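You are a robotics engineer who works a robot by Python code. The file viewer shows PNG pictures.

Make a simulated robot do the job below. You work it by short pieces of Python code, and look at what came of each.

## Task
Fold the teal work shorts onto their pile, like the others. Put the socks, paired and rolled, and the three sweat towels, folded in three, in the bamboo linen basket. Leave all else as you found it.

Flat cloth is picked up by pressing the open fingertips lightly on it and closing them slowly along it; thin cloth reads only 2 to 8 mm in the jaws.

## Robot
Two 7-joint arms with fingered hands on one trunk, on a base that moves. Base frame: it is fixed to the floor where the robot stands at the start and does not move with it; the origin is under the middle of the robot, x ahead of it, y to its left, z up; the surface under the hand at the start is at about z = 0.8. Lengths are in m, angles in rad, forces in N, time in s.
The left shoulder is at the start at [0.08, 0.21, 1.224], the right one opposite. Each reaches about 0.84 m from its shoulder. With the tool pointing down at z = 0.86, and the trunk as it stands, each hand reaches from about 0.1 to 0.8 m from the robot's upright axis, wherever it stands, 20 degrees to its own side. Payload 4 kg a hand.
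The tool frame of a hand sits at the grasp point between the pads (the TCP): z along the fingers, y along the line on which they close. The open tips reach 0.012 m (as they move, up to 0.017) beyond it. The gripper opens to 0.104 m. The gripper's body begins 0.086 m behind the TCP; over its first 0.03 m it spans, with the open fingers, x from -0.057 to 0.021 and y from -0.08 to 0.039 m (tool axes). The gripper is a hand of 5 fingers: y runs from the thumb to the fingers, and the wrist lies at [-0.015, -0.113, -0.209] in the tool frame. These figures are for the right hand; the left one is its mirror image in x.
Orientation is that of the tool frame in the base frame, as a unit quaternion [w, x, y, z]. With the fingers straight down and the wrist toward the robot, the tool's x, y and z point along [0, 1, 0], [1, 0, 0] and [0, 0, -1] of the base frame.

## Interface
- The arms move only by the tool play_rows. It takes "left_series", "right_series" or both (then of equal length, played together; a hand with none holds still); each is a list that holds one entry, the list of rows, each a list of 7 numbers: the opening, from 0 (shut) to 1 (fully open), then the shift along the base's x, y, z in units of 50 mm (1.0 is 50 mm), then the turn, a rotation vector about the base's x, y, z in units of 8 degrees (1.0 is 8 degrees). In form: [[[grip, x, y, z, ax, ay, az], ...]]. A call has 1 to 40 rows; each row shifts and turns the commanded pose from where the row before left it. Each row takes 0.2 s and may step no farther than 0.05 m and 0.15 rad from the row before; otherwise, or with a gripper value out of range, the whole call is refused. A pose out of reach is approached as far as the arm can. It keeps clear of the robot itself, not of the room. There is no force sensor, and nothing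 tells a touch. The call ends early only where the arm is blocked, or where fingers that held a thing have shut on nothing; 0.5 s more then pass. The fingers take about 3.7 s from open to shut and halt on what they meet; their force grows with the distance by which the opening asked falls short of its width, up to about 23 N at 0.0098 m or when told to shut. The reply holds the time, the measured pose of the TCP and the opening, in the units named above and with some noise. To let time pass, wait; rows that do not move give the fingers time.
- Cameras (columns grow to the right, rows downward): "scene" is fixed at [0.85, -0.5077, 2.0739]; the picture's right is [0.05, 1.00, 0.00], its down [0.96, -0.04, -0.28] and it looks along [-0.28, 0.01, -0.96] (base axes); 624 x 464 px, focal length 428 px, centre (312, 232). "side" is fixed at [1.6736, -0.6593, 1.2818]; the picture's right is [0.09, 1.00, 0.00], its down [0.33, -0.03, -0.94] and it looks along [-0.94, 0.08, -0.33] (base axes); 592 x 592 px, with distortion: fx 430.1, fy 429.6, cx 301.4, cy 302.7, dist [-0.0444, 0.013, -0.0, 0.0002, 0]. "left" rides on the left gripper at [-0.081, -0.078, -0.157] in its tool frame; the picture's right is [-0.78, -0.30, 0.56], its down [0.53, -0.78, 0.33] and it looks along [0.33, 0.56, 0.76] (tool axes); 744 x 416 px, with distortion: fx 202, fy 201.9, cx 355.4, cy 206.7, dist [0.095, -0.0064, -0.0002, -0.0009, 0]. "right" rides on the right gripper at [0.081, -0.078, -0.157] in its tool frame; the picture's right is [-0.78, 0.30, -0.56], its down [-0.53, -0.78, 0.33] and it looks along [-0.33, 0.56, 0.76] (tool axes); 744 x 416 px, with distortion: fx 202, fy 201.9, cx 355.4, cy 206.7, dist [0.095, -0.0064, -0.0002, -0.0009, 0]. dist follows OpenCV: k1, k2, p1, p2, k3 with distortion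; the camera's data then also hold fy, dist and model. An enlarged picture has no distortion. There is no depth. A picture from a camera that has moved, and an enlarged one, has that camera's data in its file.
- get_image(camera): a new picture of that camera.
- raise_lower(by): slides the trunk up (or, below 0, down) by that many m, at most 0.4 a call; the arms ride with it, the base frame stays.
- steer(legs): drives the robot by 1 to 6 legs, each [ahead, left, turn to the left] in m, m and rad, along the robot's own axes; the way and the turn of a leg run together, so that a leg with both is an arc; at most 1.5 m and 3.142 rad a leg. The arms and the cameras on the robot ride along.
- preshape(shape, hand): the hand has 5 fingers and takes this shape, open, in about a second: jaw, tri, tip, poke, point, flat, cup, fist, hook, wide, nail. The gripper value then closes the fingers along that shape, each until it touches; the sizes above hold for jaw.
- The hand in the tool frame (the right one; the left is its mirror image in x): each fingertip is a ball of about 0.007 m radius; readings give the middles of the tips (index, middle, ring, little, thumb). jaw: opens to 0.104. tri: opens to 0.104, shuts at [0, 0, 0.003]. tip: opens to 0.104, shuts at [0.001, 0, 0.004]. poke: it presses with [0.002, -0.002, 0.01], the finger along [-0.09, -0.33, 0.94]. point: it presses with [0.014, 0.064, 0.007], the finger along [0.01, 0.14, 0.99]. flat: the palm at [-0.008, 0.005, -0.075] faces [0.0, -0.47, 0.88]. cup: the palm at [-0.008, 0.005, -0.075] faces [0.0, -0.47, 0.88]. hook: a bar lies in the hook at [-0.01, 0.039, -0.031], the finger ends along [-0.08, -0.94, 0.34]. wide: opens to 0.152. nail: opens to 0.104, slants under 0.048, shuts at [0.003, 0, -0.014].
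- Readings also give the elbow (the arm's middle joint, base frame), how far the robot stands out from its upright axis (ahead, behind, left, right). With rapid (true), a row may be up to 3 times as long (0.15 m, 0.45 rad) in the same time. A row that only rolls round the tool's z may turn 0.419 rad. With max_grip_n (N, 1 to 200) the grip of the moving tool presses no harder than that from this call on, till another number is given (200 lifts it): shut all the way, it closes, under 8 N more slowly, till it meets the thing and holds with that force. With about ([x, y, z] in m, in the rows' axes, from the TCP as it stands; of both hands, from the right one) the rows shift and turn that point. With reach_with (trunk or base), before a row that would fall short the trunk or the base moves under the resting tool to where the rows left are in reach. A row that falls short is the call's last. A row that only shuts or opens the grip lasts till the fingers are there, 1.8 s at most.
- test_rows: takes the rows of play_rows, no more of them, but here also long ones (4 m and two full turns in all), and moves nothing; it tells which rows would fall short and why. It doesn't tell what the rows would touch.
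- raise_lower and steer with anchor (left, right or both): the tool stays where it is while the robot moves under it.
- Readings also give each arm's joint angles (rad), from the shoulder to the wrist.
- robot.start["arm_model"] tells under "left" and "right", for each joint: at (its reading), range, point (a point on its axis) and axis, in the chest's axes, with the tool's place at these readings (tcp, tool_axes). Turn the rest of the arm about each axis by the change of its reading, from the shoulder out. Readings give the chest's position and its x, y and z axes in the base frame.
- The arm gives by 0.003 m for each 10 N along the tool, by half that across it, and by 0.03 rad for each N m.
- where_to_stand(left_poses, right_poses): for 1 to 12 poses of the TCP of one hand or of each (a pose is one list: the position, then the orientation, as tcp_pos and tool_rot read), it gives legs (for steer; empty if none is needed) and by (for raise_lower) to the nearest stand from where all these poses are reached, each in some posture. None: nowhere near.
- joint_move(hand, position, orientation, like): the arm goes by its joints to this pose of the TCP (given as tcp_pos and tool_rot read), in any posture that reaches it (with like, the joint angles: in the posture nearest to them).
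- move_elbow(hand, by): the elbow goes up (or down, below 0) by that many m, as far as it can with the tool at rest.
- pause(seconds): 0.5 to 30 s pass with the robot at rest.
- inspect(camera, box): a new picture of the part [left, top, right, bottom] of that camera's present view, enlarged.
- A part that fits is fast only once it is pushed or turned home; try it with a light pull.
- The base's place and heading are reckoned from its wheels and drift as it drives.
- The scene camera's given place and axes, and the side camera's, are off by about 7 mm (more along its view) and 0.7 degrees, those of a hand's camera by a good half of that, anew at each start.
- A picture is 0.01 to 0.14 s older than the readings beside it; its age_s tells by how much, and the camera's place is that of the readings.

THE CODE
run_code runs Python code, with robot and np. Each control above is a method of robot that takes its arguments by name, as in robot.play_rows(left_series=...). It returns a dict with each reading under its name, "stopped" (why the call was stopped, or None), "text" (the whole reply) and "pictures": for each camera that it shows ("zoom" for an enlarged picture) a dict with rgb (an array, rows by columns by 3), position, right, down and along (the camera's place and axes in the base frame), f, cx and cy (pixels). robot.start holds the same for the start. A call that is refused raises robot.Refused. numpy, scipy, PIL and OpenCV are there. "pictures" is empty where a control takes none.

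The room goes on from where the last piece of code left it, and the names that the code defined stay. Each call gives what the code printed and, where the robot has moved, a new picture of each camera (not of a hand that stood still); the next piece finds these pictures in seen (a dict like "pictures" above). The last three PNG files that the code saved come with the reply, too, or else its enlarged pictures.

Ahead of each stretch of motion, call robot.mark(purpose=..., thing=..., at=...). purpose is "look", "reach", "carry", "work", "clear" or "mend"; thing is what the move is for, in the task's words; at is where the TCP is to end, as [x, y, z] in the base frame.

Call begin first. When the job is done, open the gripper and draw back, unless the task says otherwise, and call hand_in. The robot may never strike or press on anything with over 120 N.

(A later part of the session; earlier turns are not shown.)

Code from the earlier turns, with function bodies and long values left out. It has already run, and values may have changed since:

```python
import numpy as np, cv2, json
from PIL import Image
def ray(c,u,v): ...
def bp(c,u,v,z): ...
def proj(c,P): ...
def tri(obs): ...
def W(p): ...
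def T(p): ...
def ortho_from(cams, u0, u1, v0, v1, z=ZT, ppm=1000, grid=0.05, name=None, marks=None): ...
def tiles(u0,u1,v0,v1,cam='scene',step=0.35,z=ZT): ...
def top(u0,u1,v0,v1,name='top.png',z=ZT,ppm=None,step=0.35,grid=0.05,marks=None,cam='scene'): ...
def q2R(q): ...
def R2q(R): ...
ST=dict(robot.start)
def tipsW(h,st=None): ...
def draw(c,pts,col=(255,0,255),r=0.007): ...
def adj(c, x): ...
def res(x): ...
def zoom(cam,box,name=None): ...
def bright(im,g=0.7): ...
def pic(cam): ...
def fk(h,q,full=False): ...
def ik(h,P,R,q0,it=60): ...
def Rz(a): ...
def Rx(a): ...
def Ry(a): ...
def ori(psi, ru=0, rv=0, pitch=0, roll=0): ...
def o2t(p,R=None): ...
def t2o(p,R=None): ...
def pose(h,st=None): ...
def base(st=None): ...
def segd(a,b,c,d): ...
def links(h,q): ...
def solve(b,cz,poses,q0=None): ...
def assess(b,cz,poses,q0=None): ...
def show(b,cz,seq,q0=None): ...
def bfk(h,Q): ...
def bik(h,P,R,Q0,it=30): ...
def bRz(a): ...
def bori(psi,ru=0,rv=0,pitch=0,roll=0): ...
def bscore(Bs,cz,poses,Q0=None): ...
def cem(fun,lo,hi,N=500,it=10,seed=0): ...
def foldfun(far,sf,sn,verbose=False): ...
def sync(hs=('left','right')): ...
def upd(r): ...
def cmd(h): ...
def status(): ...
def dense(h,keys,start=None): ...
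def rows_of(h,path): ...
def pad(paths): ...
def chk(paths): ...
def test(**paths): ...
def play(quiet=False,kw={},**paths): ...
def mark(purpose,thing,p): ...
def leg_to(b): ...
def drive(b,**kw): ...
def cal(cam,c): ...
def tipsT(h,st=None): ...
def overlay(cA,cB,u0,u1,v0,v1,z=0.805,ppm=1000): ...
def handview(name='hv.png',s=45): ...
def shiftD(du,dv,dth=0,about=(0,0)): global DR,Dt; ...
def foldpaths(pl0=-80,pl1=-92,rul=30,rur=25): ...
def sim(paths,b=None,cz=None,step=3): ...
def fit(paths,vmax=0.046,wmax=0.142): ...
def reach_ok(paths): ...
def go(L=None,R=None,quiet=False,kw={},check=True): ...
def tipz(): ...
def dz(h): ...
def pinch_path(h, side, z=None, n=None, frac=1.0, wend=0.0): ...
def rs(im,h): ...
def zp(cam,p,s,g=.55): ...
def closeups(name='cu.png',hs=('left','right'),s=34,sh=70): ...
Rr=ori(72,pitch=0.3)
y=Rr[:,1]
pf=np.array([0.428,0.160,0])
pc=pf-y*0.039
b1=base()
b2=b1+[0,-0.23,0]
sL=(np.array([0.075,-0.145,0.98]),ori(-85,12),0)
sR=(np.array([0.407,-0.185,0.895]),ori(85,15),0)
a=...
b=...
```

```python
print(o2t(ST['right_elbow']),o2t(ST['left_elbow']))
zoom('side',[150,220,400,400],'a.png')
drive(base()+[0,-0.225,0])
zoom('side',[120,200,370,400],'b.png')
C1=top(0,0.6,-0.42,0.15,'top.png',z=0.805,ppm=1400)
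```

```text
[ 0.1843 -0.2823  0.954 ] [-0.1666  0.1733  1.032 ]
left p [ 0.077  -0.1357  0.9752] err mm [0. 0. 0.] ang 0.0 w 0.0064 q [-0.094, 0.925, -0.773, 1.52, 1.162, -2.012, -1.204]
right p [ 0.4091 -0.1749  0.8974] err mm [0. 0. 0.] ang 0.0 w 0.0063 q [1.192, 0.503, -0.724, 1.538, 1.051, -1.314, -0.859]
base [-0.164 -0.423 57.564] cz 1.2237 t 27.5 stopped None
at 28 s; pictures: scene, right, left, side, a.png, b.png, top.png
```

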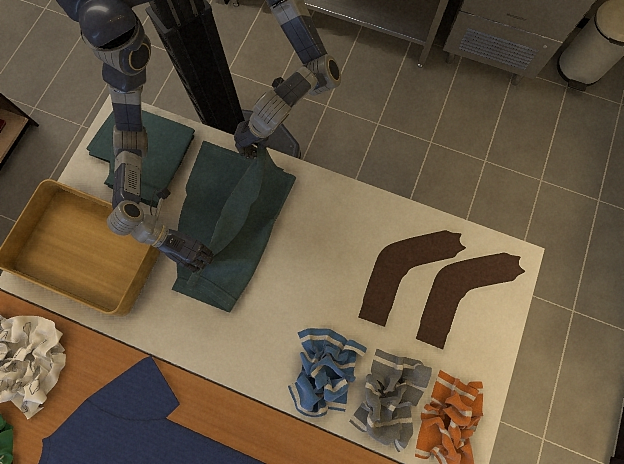

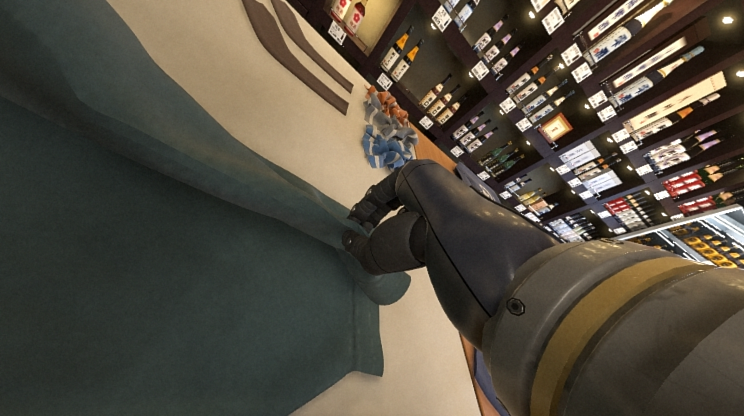

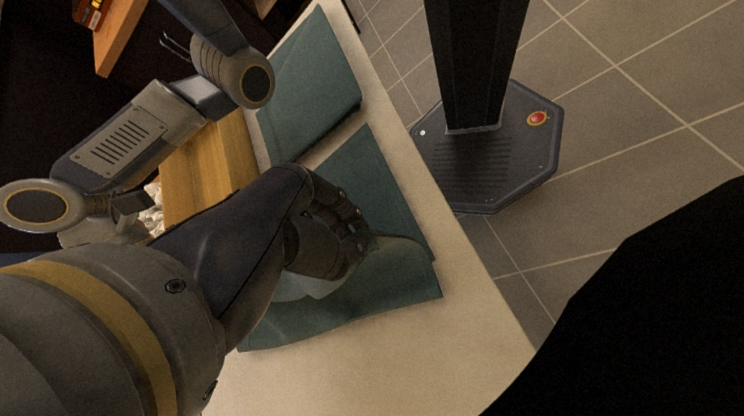

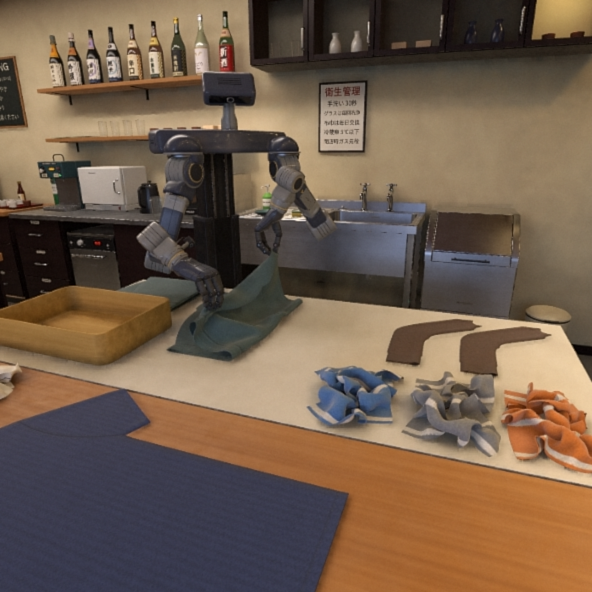

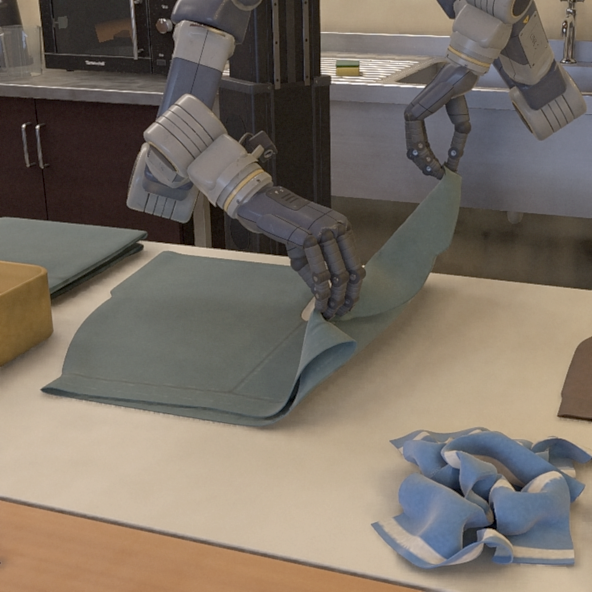

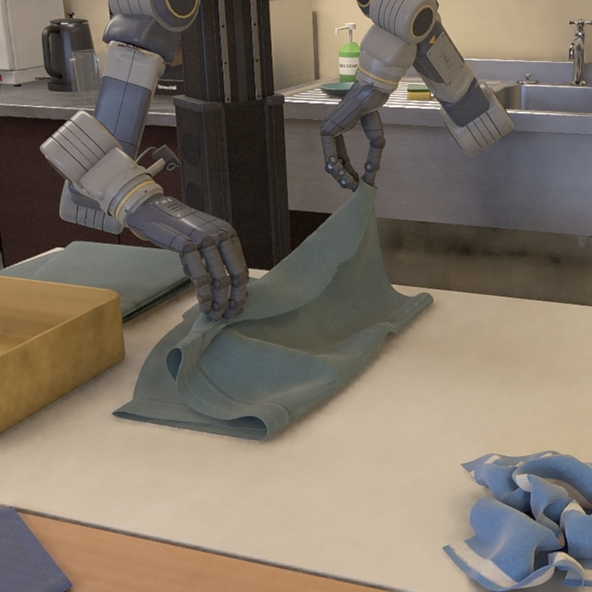

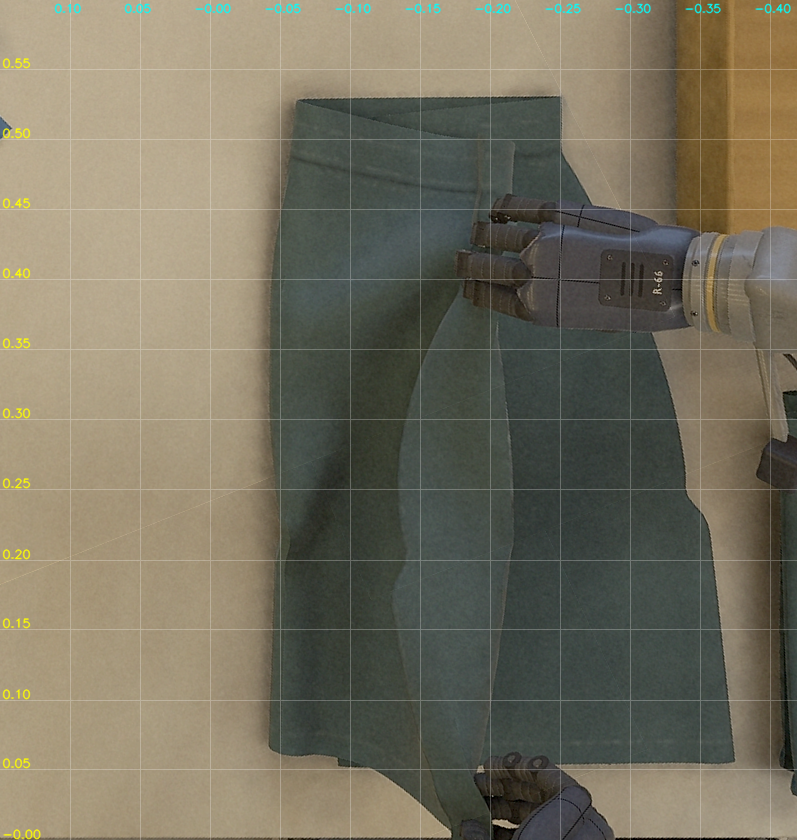

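```python
L=[(5,[0.075,-0.25,0.925],ori(-92,26),None),(6,[0.073,-0.322,0.84],ori(-95,38),None)]
R=[(5,[0.408,-0.205,0.878],ori(88,24),None),(6,[0.408,-0.222,0.851],ori(92,30),None)]
sim(dict(left=dense('left',L),right=dense('right',R)))
go(L,R)
zoom('side',[120,200,370,400],'b.png')
C1=top(0,0.6,-0.42,0.05,'top.png',z=0.81,ppm=1400);handview()
```

```text
2 {'left': (0.0, 0.25, 5.0, 1.56, 1.08), 'right': (0.0, 0.64, 0.0, 1.48, 0.95), 'gap': 0.173}
5 {'left': (0.0, 0.42, 5.0, 1.54, 1.11), 'right': (0.0, 0.63, 0.0, 1.43, 0.94), 'gap': 0.107}
8 {'left': (0.0, 0.51, 5.0, 1.45, 1.12), 'right': (0.0, 0.62, 5.0, 1.36, 0.94), 'gap': 0.045}
10 {'left': (0.0, 0.55, 5.0, 1.36, 1.11), 'right': (0.0, 0.6, 5.0, 1.32, 0.94), 'gap': 0.015}
left p [ 0.0728 -0.3227  0.8402] err mm [-0.2 -0.7  0.2] ang 0.3 w 0.0056 q [-0.579, 1.004, -1.438, 1.388, 1.014, -1.628, -0.717]
right p [ 0.4083 -0.2226  0.8504] err mm [ 0.3 -0.6 -0.6] ang 0.3 w 0.0063 q [1.358, 0.351, -0.627, 1.354, 1.347, -1.382, -1.429]
base [-0.164 -0.423 57.564] cz 1.2234 t 30.6 stopped None
at 31 s; pictures: scene, right, left, side, b.png, top.png, hv.png
```

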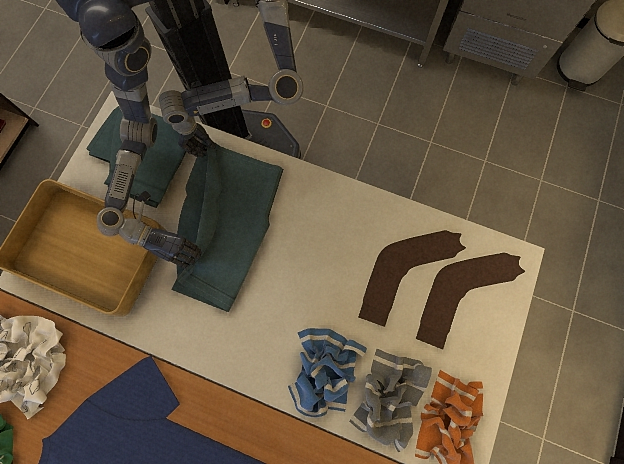

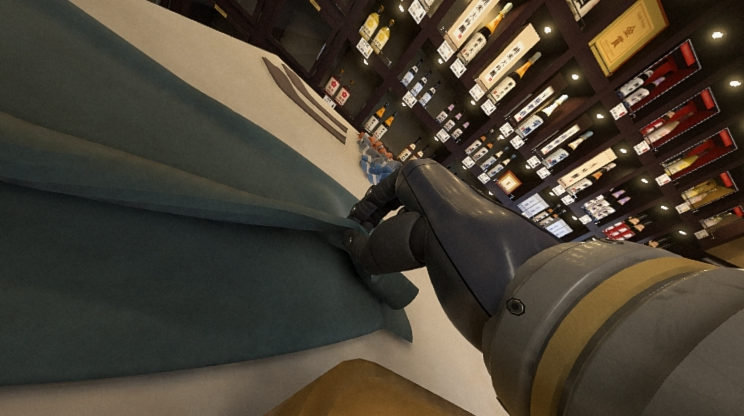

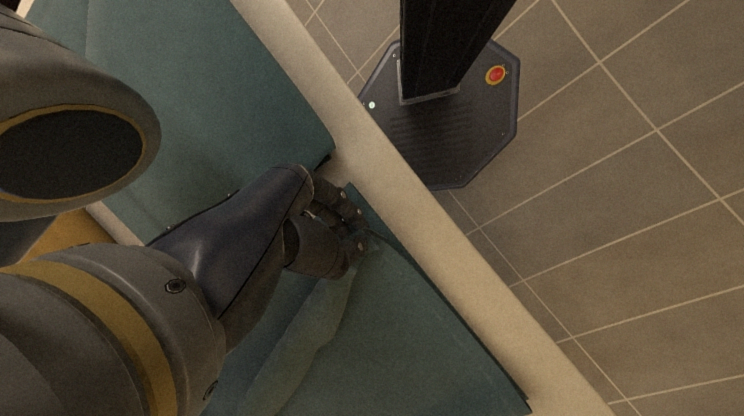

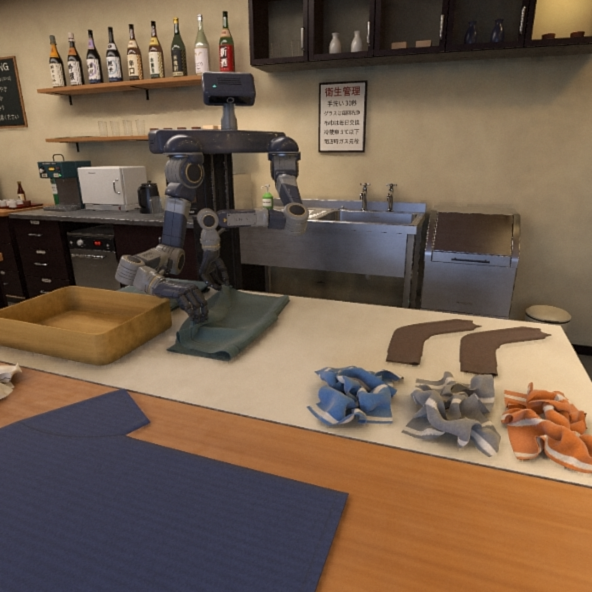

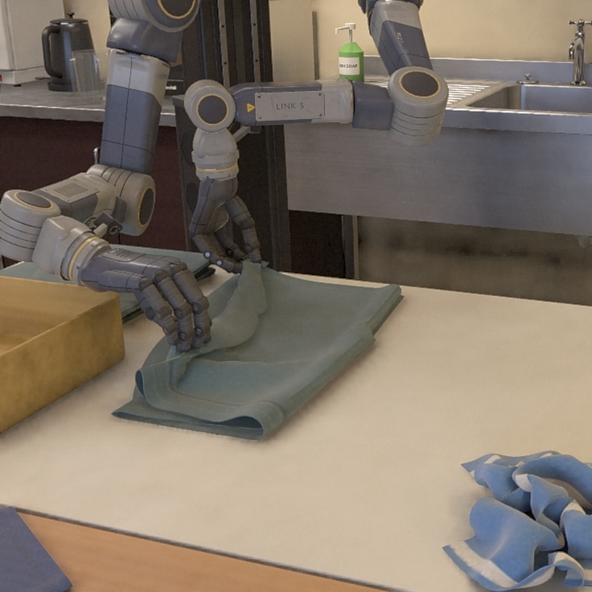

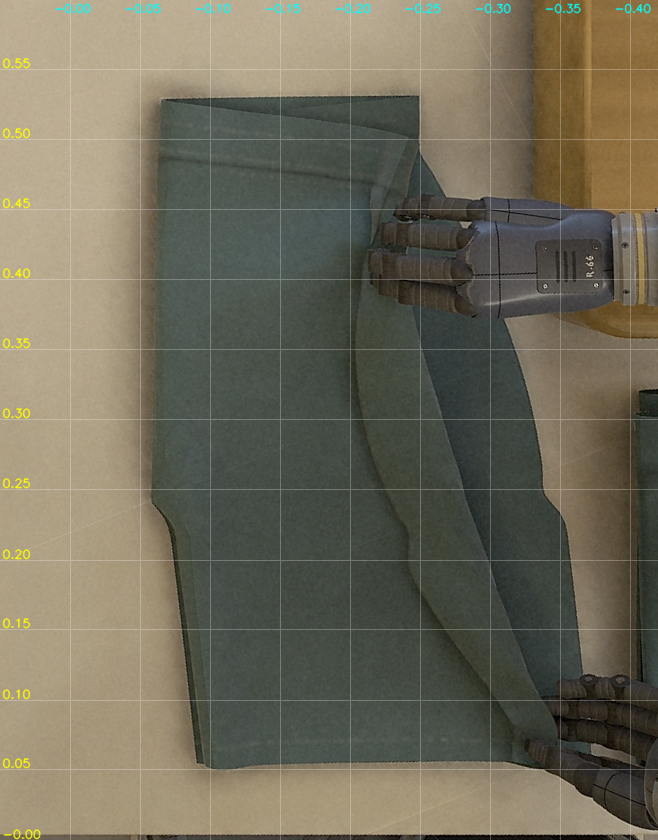

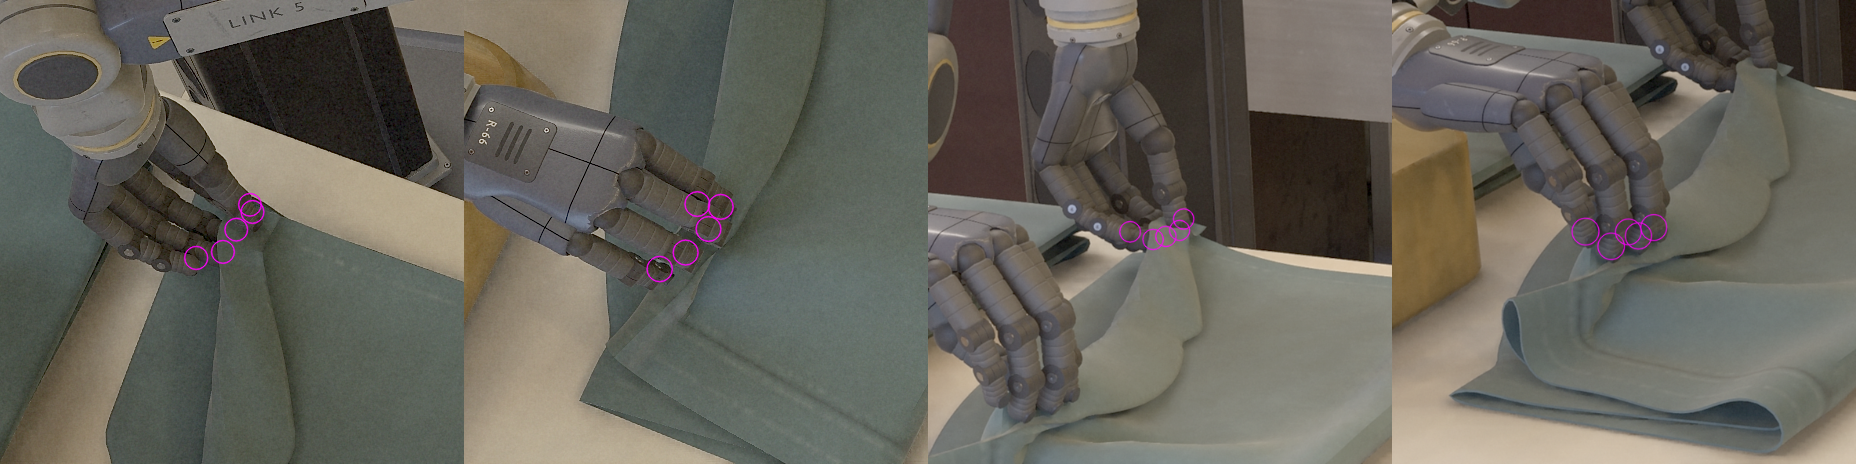

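```python
mark('clear','teal work shorts',[0.40,-0.26,0.92])
L=[(5,[0.072,-0.326,0.842],None,0.028),(5,[0.055,-0.335,0.885],ori(-85,28),0.05),(5,[0.06,-0.27,0.93],ori(-65,15),0.065)]
R=[(5,[0.411,-0.229,0.856],None,0.028),(5,[0.413,-0.26,0.90],ori(88,25),0.05),(5,[0.41,-0.28,0.94],ori(75,15),0.065)]
sim(dict(left=dense('left',L),right=dense('right',R)))
go(L,R)
zoom('side',[120,200,370,400],'b.png')
C1=top(0,0.6,-0.42,0.05,'top.png',z=0.81,ppm=1400)
```

```text
2 {'left': (0.0, 0.44, 5.0, 1.36, 1.08), 'right': (0.0, 0.59, 0.0, 1.31, 0.94), 'gap': 0.017}
5 {'left': (0.0, 0.48, 5.0, 1.38, 1.09), 'right': (0.0, 0.57, 5.0, 1.34, 0.94), 'gap': 0.014}
8 {'left': (0.0, 0.54, 5.0, 1.57, 1.1), 'right': (0.0, 0.49, 5.0, 1.45, 0.94), 'gap': 0.035}
11 {'left': (0.0, 0.62, 5.0, 1.71, 1.11), 'right': (0.0, 0.44, 5.0, 1.58, 0.94), 'gap': 0.074}
14 {'left': (0.0, 0.7, 5.0, 1.83, 1.11), 'right': (0.0, 0.39, 5.0, 1.73, 0.94), 'gap': 0.127}
left p [ 0.0597 -0.2701  0.9303] err mm [-0.3 -0.1  0.3] ang 0.2 w 0.0644 q [-0.049, 0.871, -1.262, 1.871, 1.023, -1.58, -0.49]
right p [ 0.4101 -0.2801  0.9405] err mm [ 0.1 -0.1  0.5] ang 0.2 w 0.0643 q [1.454, 0.443, -0.639, 1.756, 1.065, -1.56, -0.778]
base [-0.164 -0.423 57.564] cz 1.2241 t 34.3 stopped None
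at 34 s; pictures: scene, right, left, side, b.png, top.png
```

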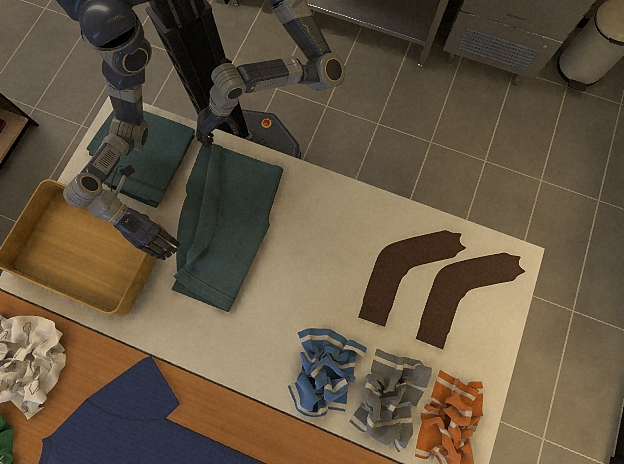

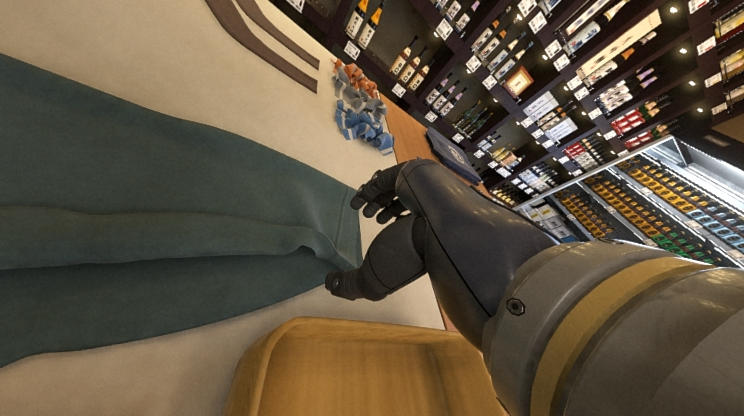

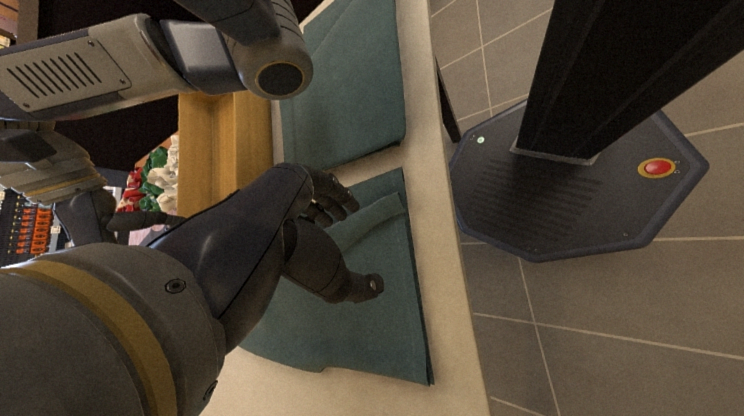

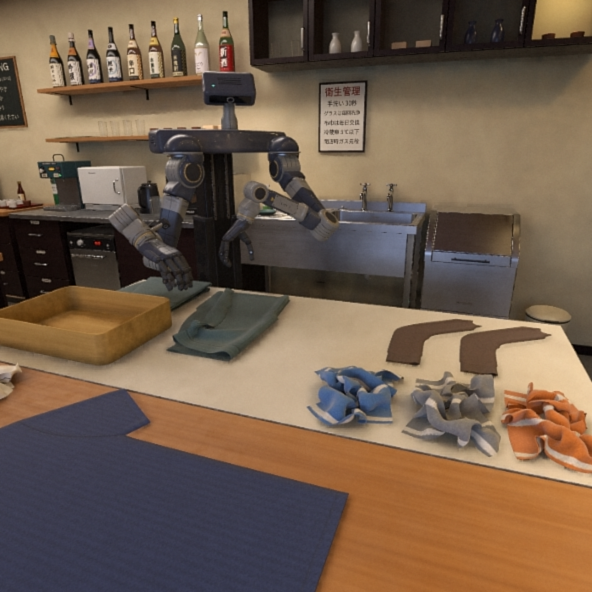

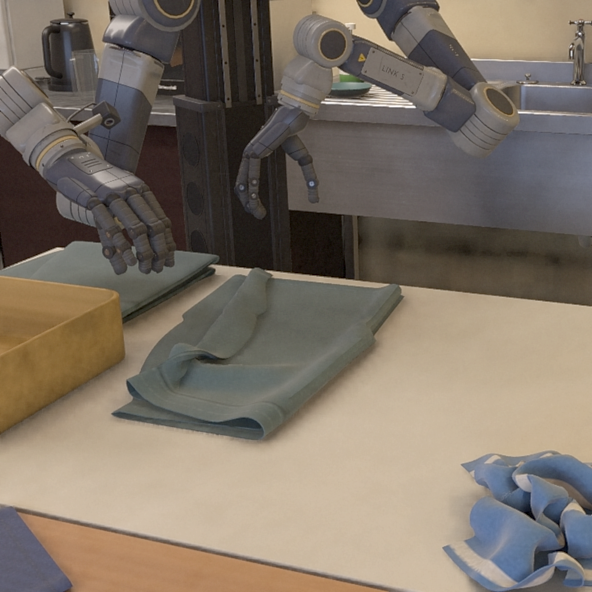

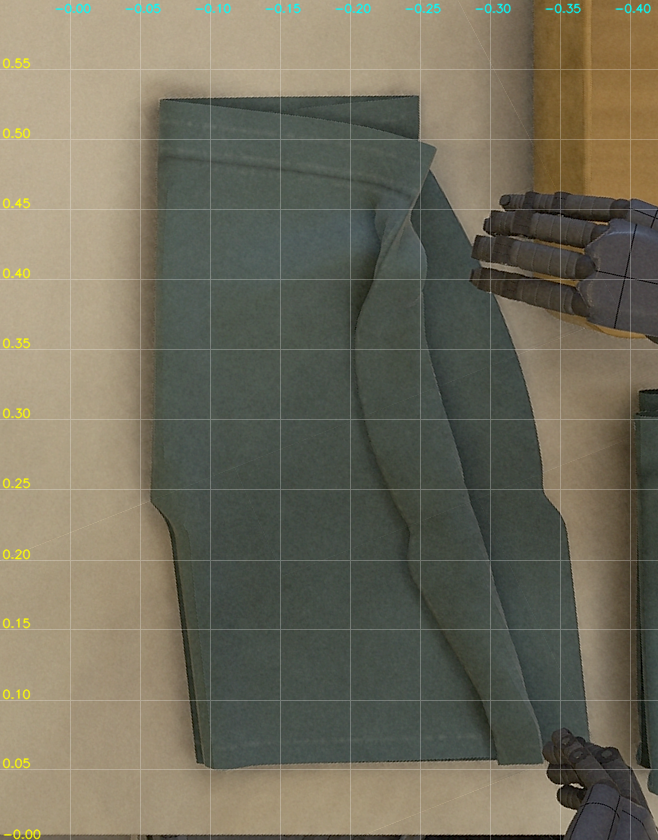

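```python
Image.fromarray(np.vstack([np.hstack([rs(zp('side',[0.3,-0.23,0.82],40,.5),500),rs(zp('side',[0.5,-0.16,0.82],36,.5),500),rs(zp('side',[0.12,-0.29,0.82],26,.5),500)])])).save('a.png')
Image.fromarray(np.vstack([rs(zp('right',[0.25,-0.25,0.82],110,.45),500),rs(zp('left',[0.07,-0.28,0.82],80,.45),500)])).save('b.png')
# the pile's height
ps=zoom('side',[130,265,220,320]);pt=zoom('scene',[80,95,205,215])
Image.fromarray(np.hstack([rs(bright(ps['rgb'],.5),592),rs(bright(pt['rgb'],.5),592)])).save('c.png')
```

```text
at 34 s; pictures: a.png, b.png, c.png
```

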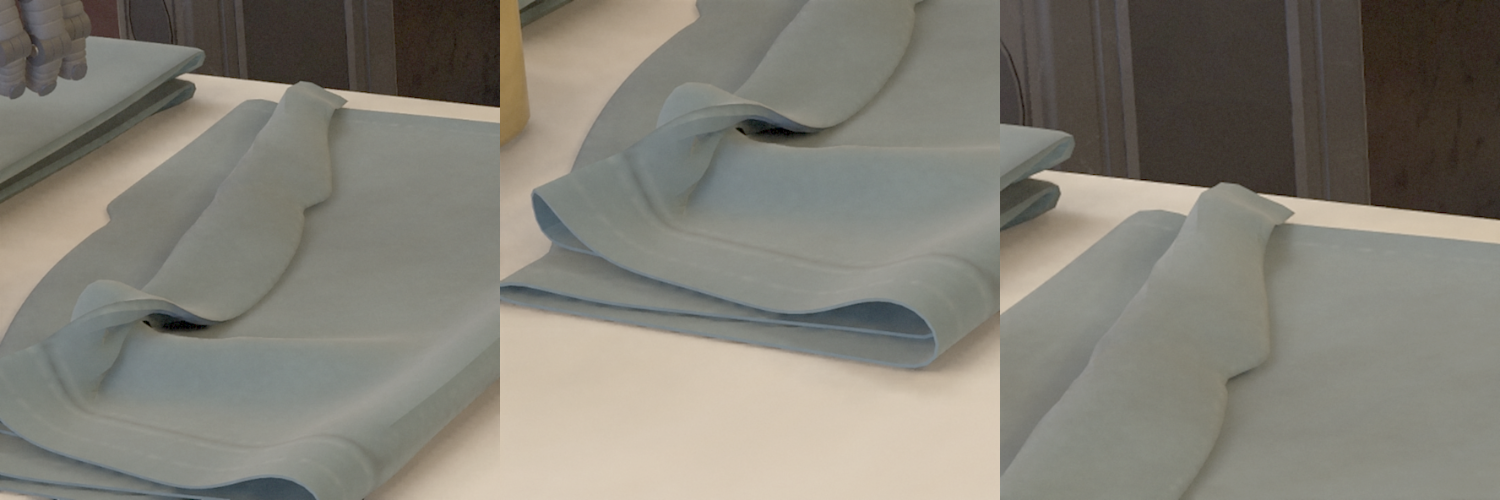

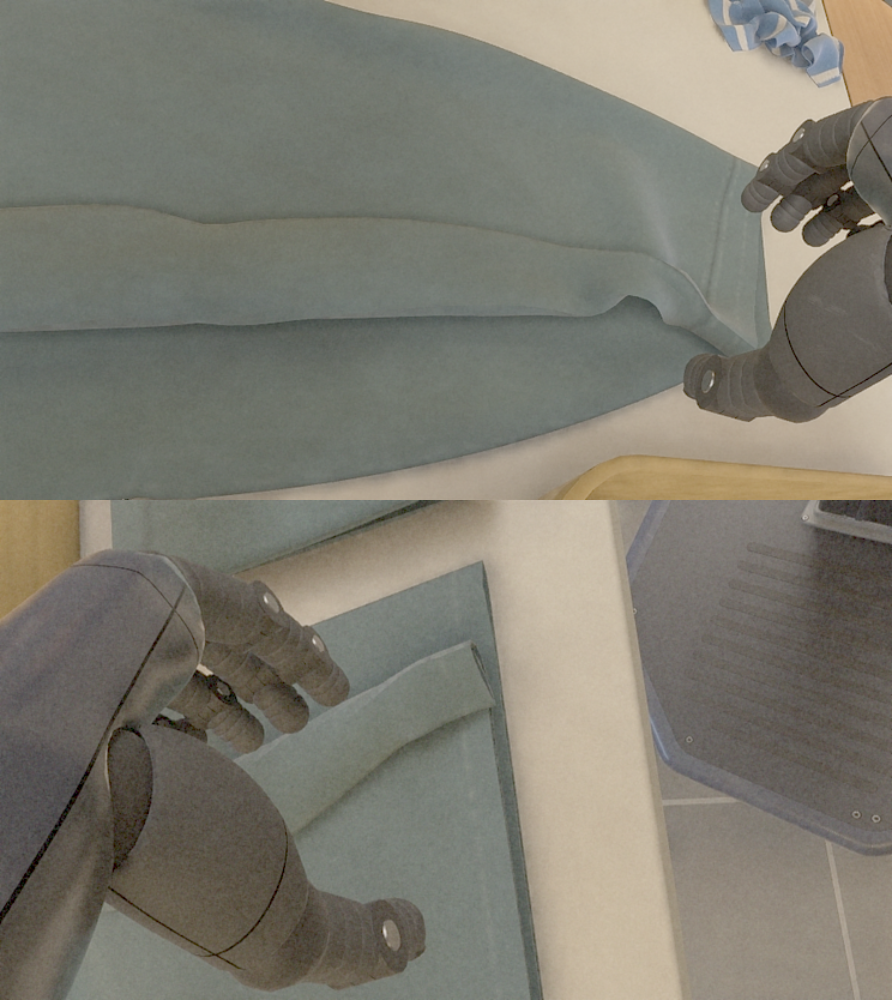

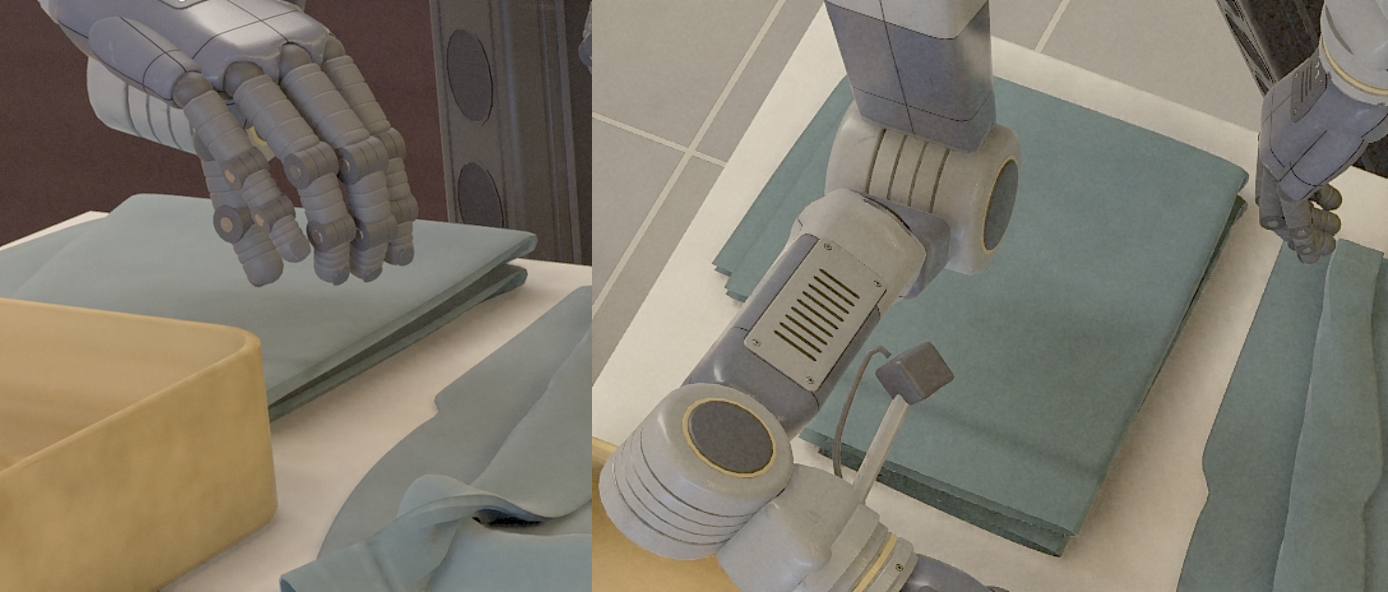

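```python
def tip_tool(h,w,i):
    # middle of a fingertip in the tool frame at opening w (i: 0 index,1 middle,4 thumb)
    s=1 if h=='right' else -1
    return {0:np.array([0.0065*s,w/2+.0072,.0037]),1:np.array([-0.011*s,w/2+.0072,.0043]),4:np.array([0,-w/2-.0078,.003])}[i]
def tcp_for(h,R,w,i,p): return np.array(p,float)-R@tip_tool(h,w,i)
Rr=ori(98,pitch=-24);Rl=ori(-80,pitch=18);w=0.05
zc=0.8135
r0=tcp_for('right',Rr,w,1,[0.298,-0.195,zc]);r1=tcp_for('right',Rr,w,1,[0.308,-0.25,zc]);r2=tcp_for('right',Rr,w,1,[0.318,-0.315,zc+.002]);r3=tcp_for('right',Rr,w,1,[0.318,-0.335,zc+.035])
l0=tcp_for('left',Rl,w,4,[0.115,-0.262,zc]);l1=tcp_for('left',Rl,w,4,[0.122,-0.305,zc]);l2=tcp_for('left',Rl,w,4,[0.13,-0.352,zc+.004]);l3=tcp_for('left',Rl,w,4,[0.13,-0.368,zc+.035])
up=np.array([0,0,1.])
L=[(7,l0+0.035*up+[0,0.006,0],Rl,w),(4,l0,None,None),(6,l1,None,None)];R=[(7,r0+0.035*up+[0,0.006,0],Rr,w),(4,r0,None,None),(6,r1,None,None)]
L2=[(6,l2,None,None),(3,l3,None,None)];R2=[(6,r2,None,None),(3,r3,None,None)]
pp=dict(left=dense('left',L+L2),right=dense('right',R+R2));sim(pp);print(reach_ok(pp))
```

```text
2 {'left': (0.0, 0.64, 5.0, 1.53, 1.02), 'right': (0.0, 0.3, 5.0, 1.79, 0.96), 'gap': 0.121}
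5 {'left': (0.0, 0.65, 5.0, 1.25, 1.01), 'right': (0.0, 0.28, 5.0, 1.71, 0.99), 'gap': 0.065}
8 {'left': (0.0, 0.68, 5.0, 1.16, 1.0), 'right': (0.0, 0.4, 5.0, 1.67, 0.99), 'gap': 0.06}
11 {'left': (0.0, 0.7, 5.0, 1.14, 1.0), 'right': (0.0, 0.46, 5.0, 1.67, 1.0), 'gap': 0.061}
14 {'left': (0.0, 0.74, 5.0, 1.15, 0.99), 'right': (0.0, 0.48, 5.0, 1.72, 1.01), 'gap': 0.064}
17 {'left': (0.0, 0.78, 5.0, 1.15, 0.99), 'right': (0.0, 0.37, 0.0, 1.77, 1.02), 'gap': 0.068}
20 {'left': (0.0, 0.82, 5.0, 1.15, 0.99), 'right': (0.0, 0.23, 0.0, 1.81, 1.04), 'gap': 0.073}
23 {'left': (0.0, 0.85, 5.0, 1.17, 0.99), 'right': (0.0, 0.14, 0.0, 1.85, 1.07), 'gap': 0.075}
25 {'left': (0.0, 0.84, 5.0, 1.24, 1.0), 'right': (0.0, 0.12, 0.0, 1.91, 1.11), 'gap': 0.077}
True
at 34 s; pictures: scene, side
```

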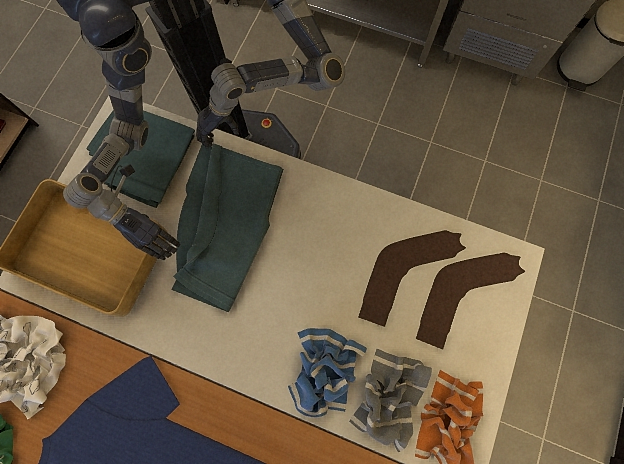

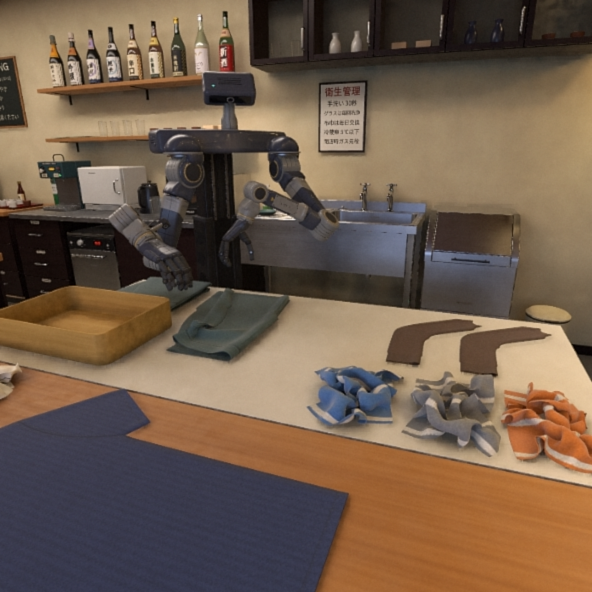

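```python
mark('mend','teal work shorts',r2)
go(L,R);tipz()
Image.fromarray(np.hstack([rs(zp('side',[0.25,-0.25,0.83],55,.5),600),rs(zp('scene',[0.25,-0.23,0.82],95,.6),600)])).save('a.png')
```

```text
left p [ 0.1268 -0.3349  0.827 ] err mm [-0.4 -0.1  0.5] ang 0.4 w 0.0501 q [-0.202, 0.667, -1.107, 1.208, 1.511, -1.26, -1.37]
right p [ 0.3009 -0.2785  0.8307] err mm [-0.   0.4  0.2] ang 0.1 w 0.0504 q [1.332, 0.386, -1.117, 1.792, 0.543, -1.782, -0.763]
base [-0.164 -0.423 57.564] cz 1.2235 t 38.4 stopped None
left tips z [0.8326 0.8334 0.8372 0.8489 0.8141] tool z [0.0043, 0.0035, 0.0, -0.0117, 0.0032]
right tips z [0.8143 0.8141 0.8157 0.8271 0.8411] tool z [0.0038, 0.0039, 0.0015, -0.0115, 0.0031]
at 38 s; pictures: scene, right, left, side, a.png
```

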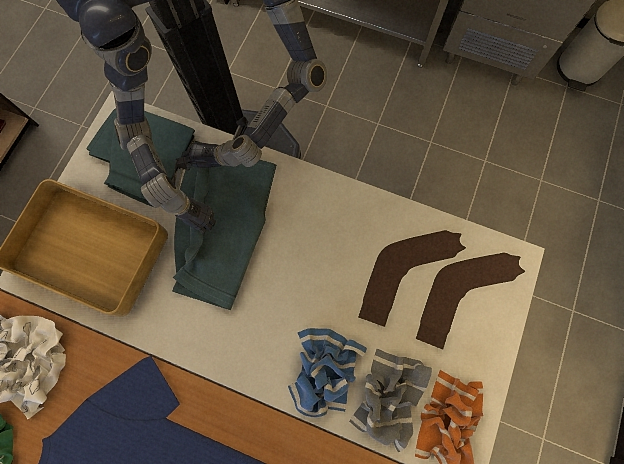

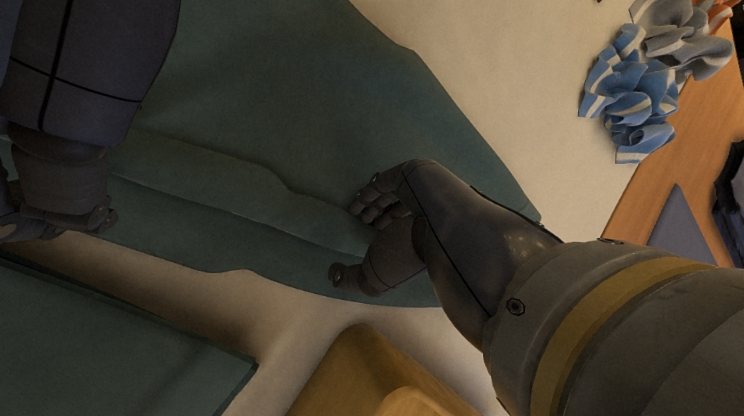

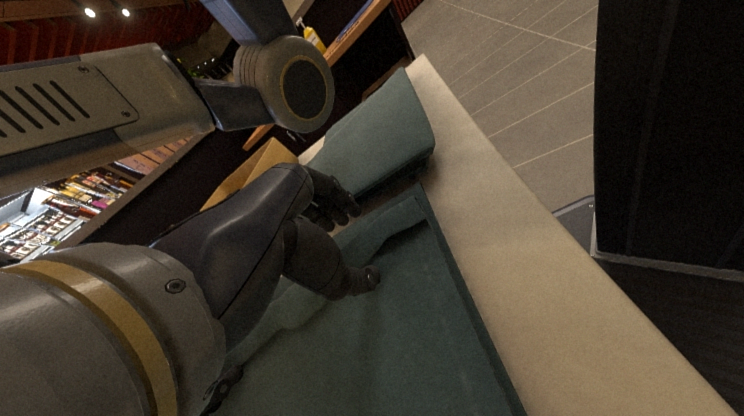

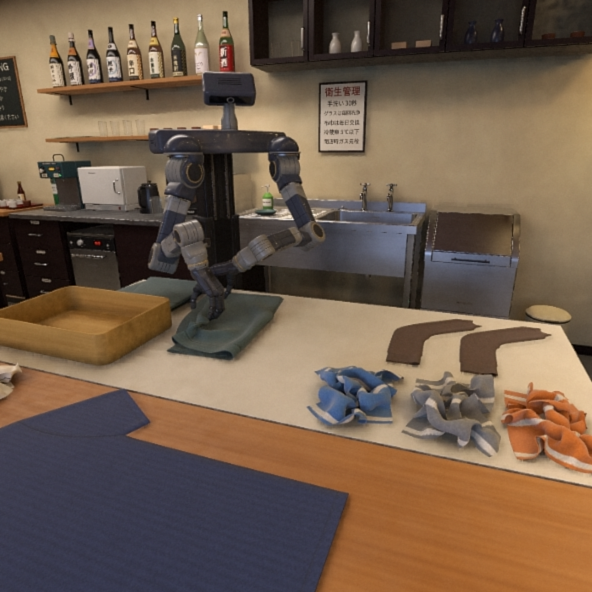

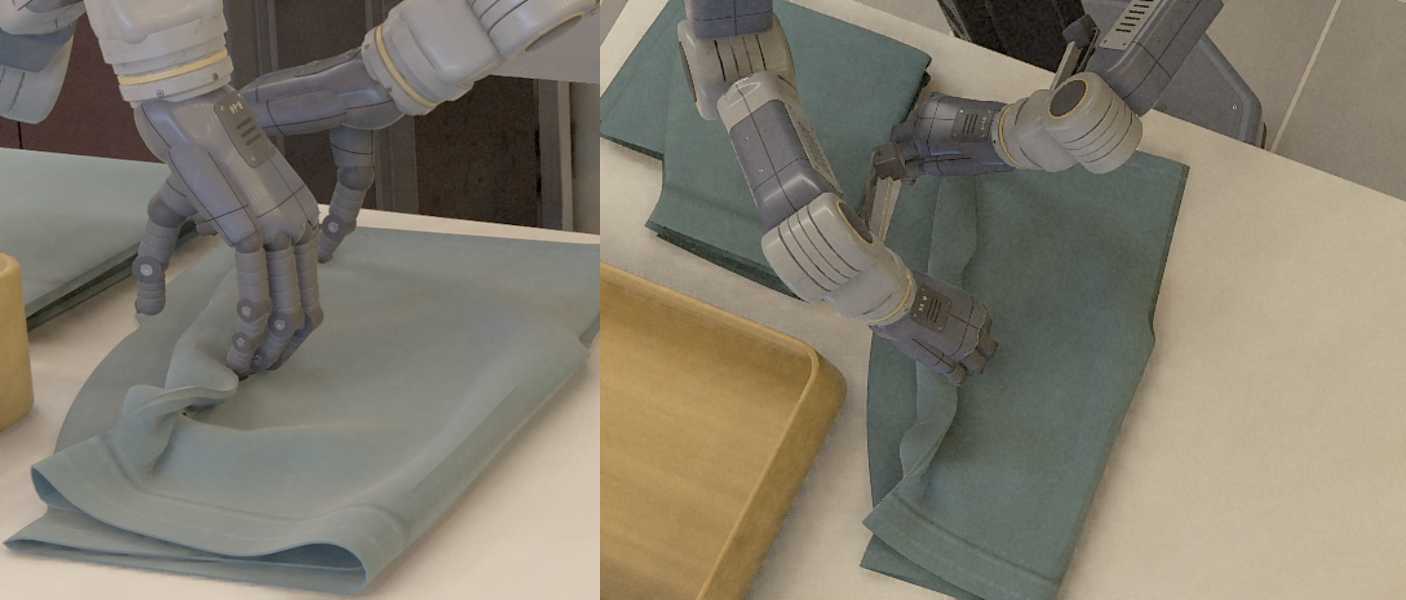

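```python
C1=top(0,0.6,-0.45,0.02,'top.png',z=0.81,ppm=1400,marks=list(tipsT('right'))+list(tipsT('left')))
Image.fromarray(np.vstack([rs(zp('right',[0.27,-0.28,0.82],70,.42),500),rs(zp('left',[0.1,-0.31,0.82],70,.42),500)])).save('b.png')
```

```text
at 38 s; pictures: top.png, b.png
```

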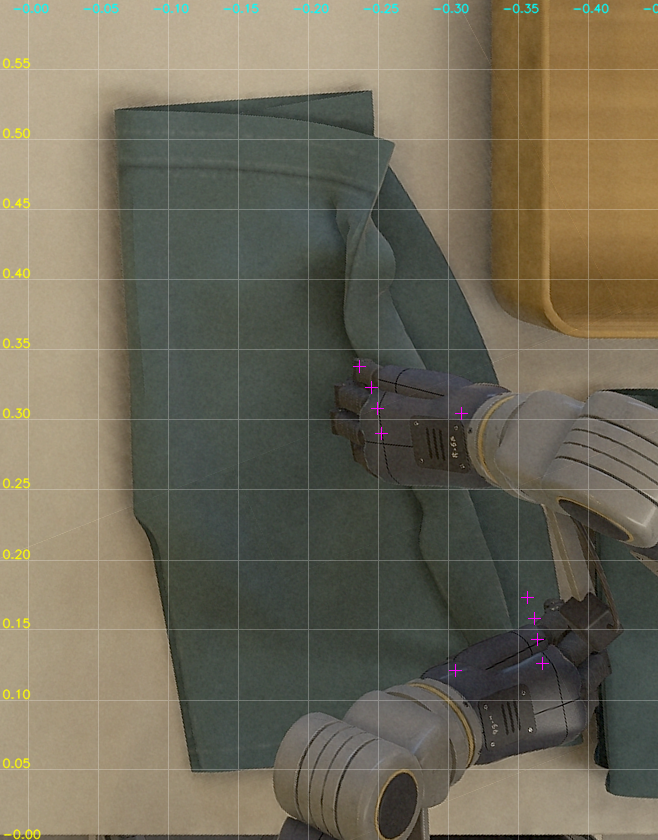

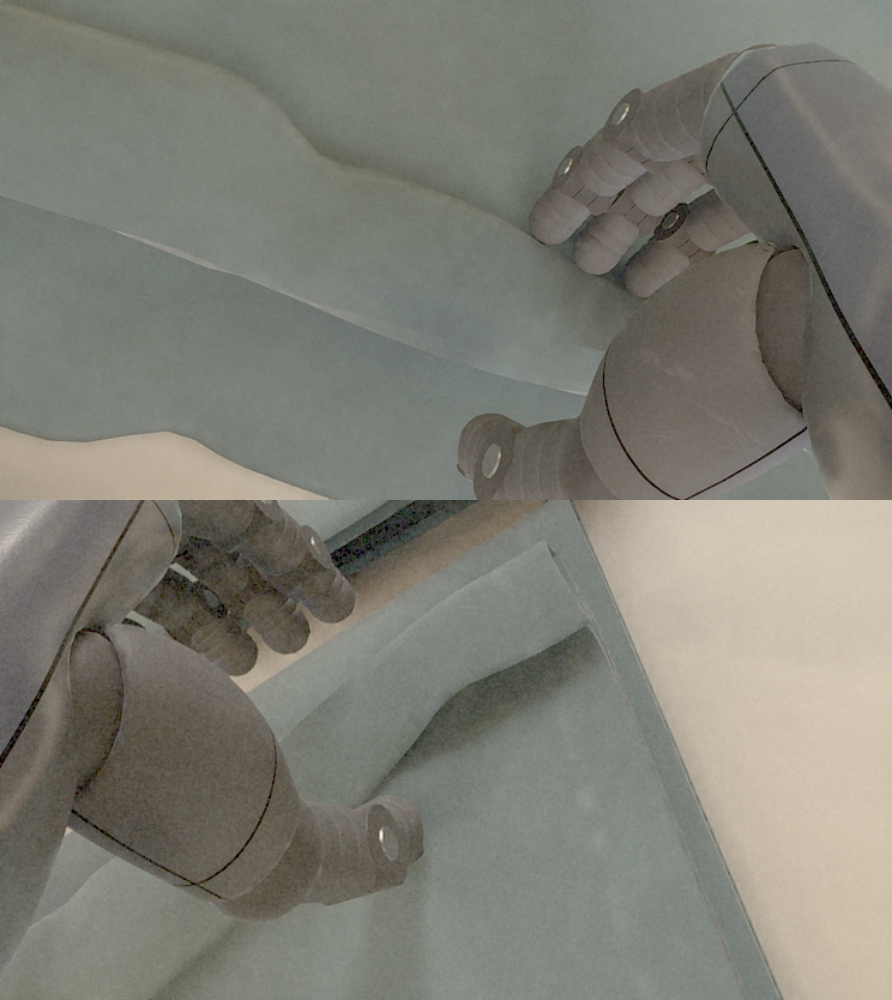

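```python
pl=cmd('left')[0]+[0,0,-0.0035]
ra=tcp_for('right',Rr,w,1,[0.311,-0.262,0.8175]);rb=tcp_for('right',Rr,w,1,[0.315,-0.295,0.821]);rc=tcp_for('right',Rr,w,1,[0.318,-0.335,0.823])
go(L=[(2,pl,None,None)],R=[(2,cmd('right')[0]+[0,0,0.002],None,None),(2,ra,None,None),(5,rb,None,None),(5,rc,None,None)]);tipz()
Image.fromarray(np.hstack([rs(zp('side',[0.25,-0.27,0.83],55,.5),600),rs(zp('scene',[0.25,-0.25,0.82],95,.6),600)])).save('a.png')
Image.fromarray(np.vstack([rs(zp('right',[0.27,-0.33,0.82],90,.42),500),rs(zp('left',[0.1,-0.31,0.82],90,.42),500)])).save('b.png')
```

```text
left p [ 0.1272 -0.335   0.8246] err mm [-0.  -0.2  1.6] ang 0.4 w 0.0505 q [-0.206, 0.665, -1.105, 1.199, 1.511, -1.257, -1.379]
right p [ 0.311  -0.3638  0.8404] err mm [0.  0.1 0.4] ang 0.1 w 0.0504 q [1.693, 0.286, -1.141, 1.904, 0.508, -1.906, -1.066]
base [-0.164 -0.423 57.564] cz 1.2239 t 41.8 stopped None
left tips z [0.8302 0.831  0.8349 0.8465 0.8128] tool z [0.0043, 0.0035, 0.0, -0.0117, 0.002]
right tips z [0.824  0.8238 0.8254 0.8368 0.8508] tool z [0.0038, 0.0039, 0.0015, -0.0115, 0.0031]
at 42 s; pictures: scene, right, side, a.png, b.png
```

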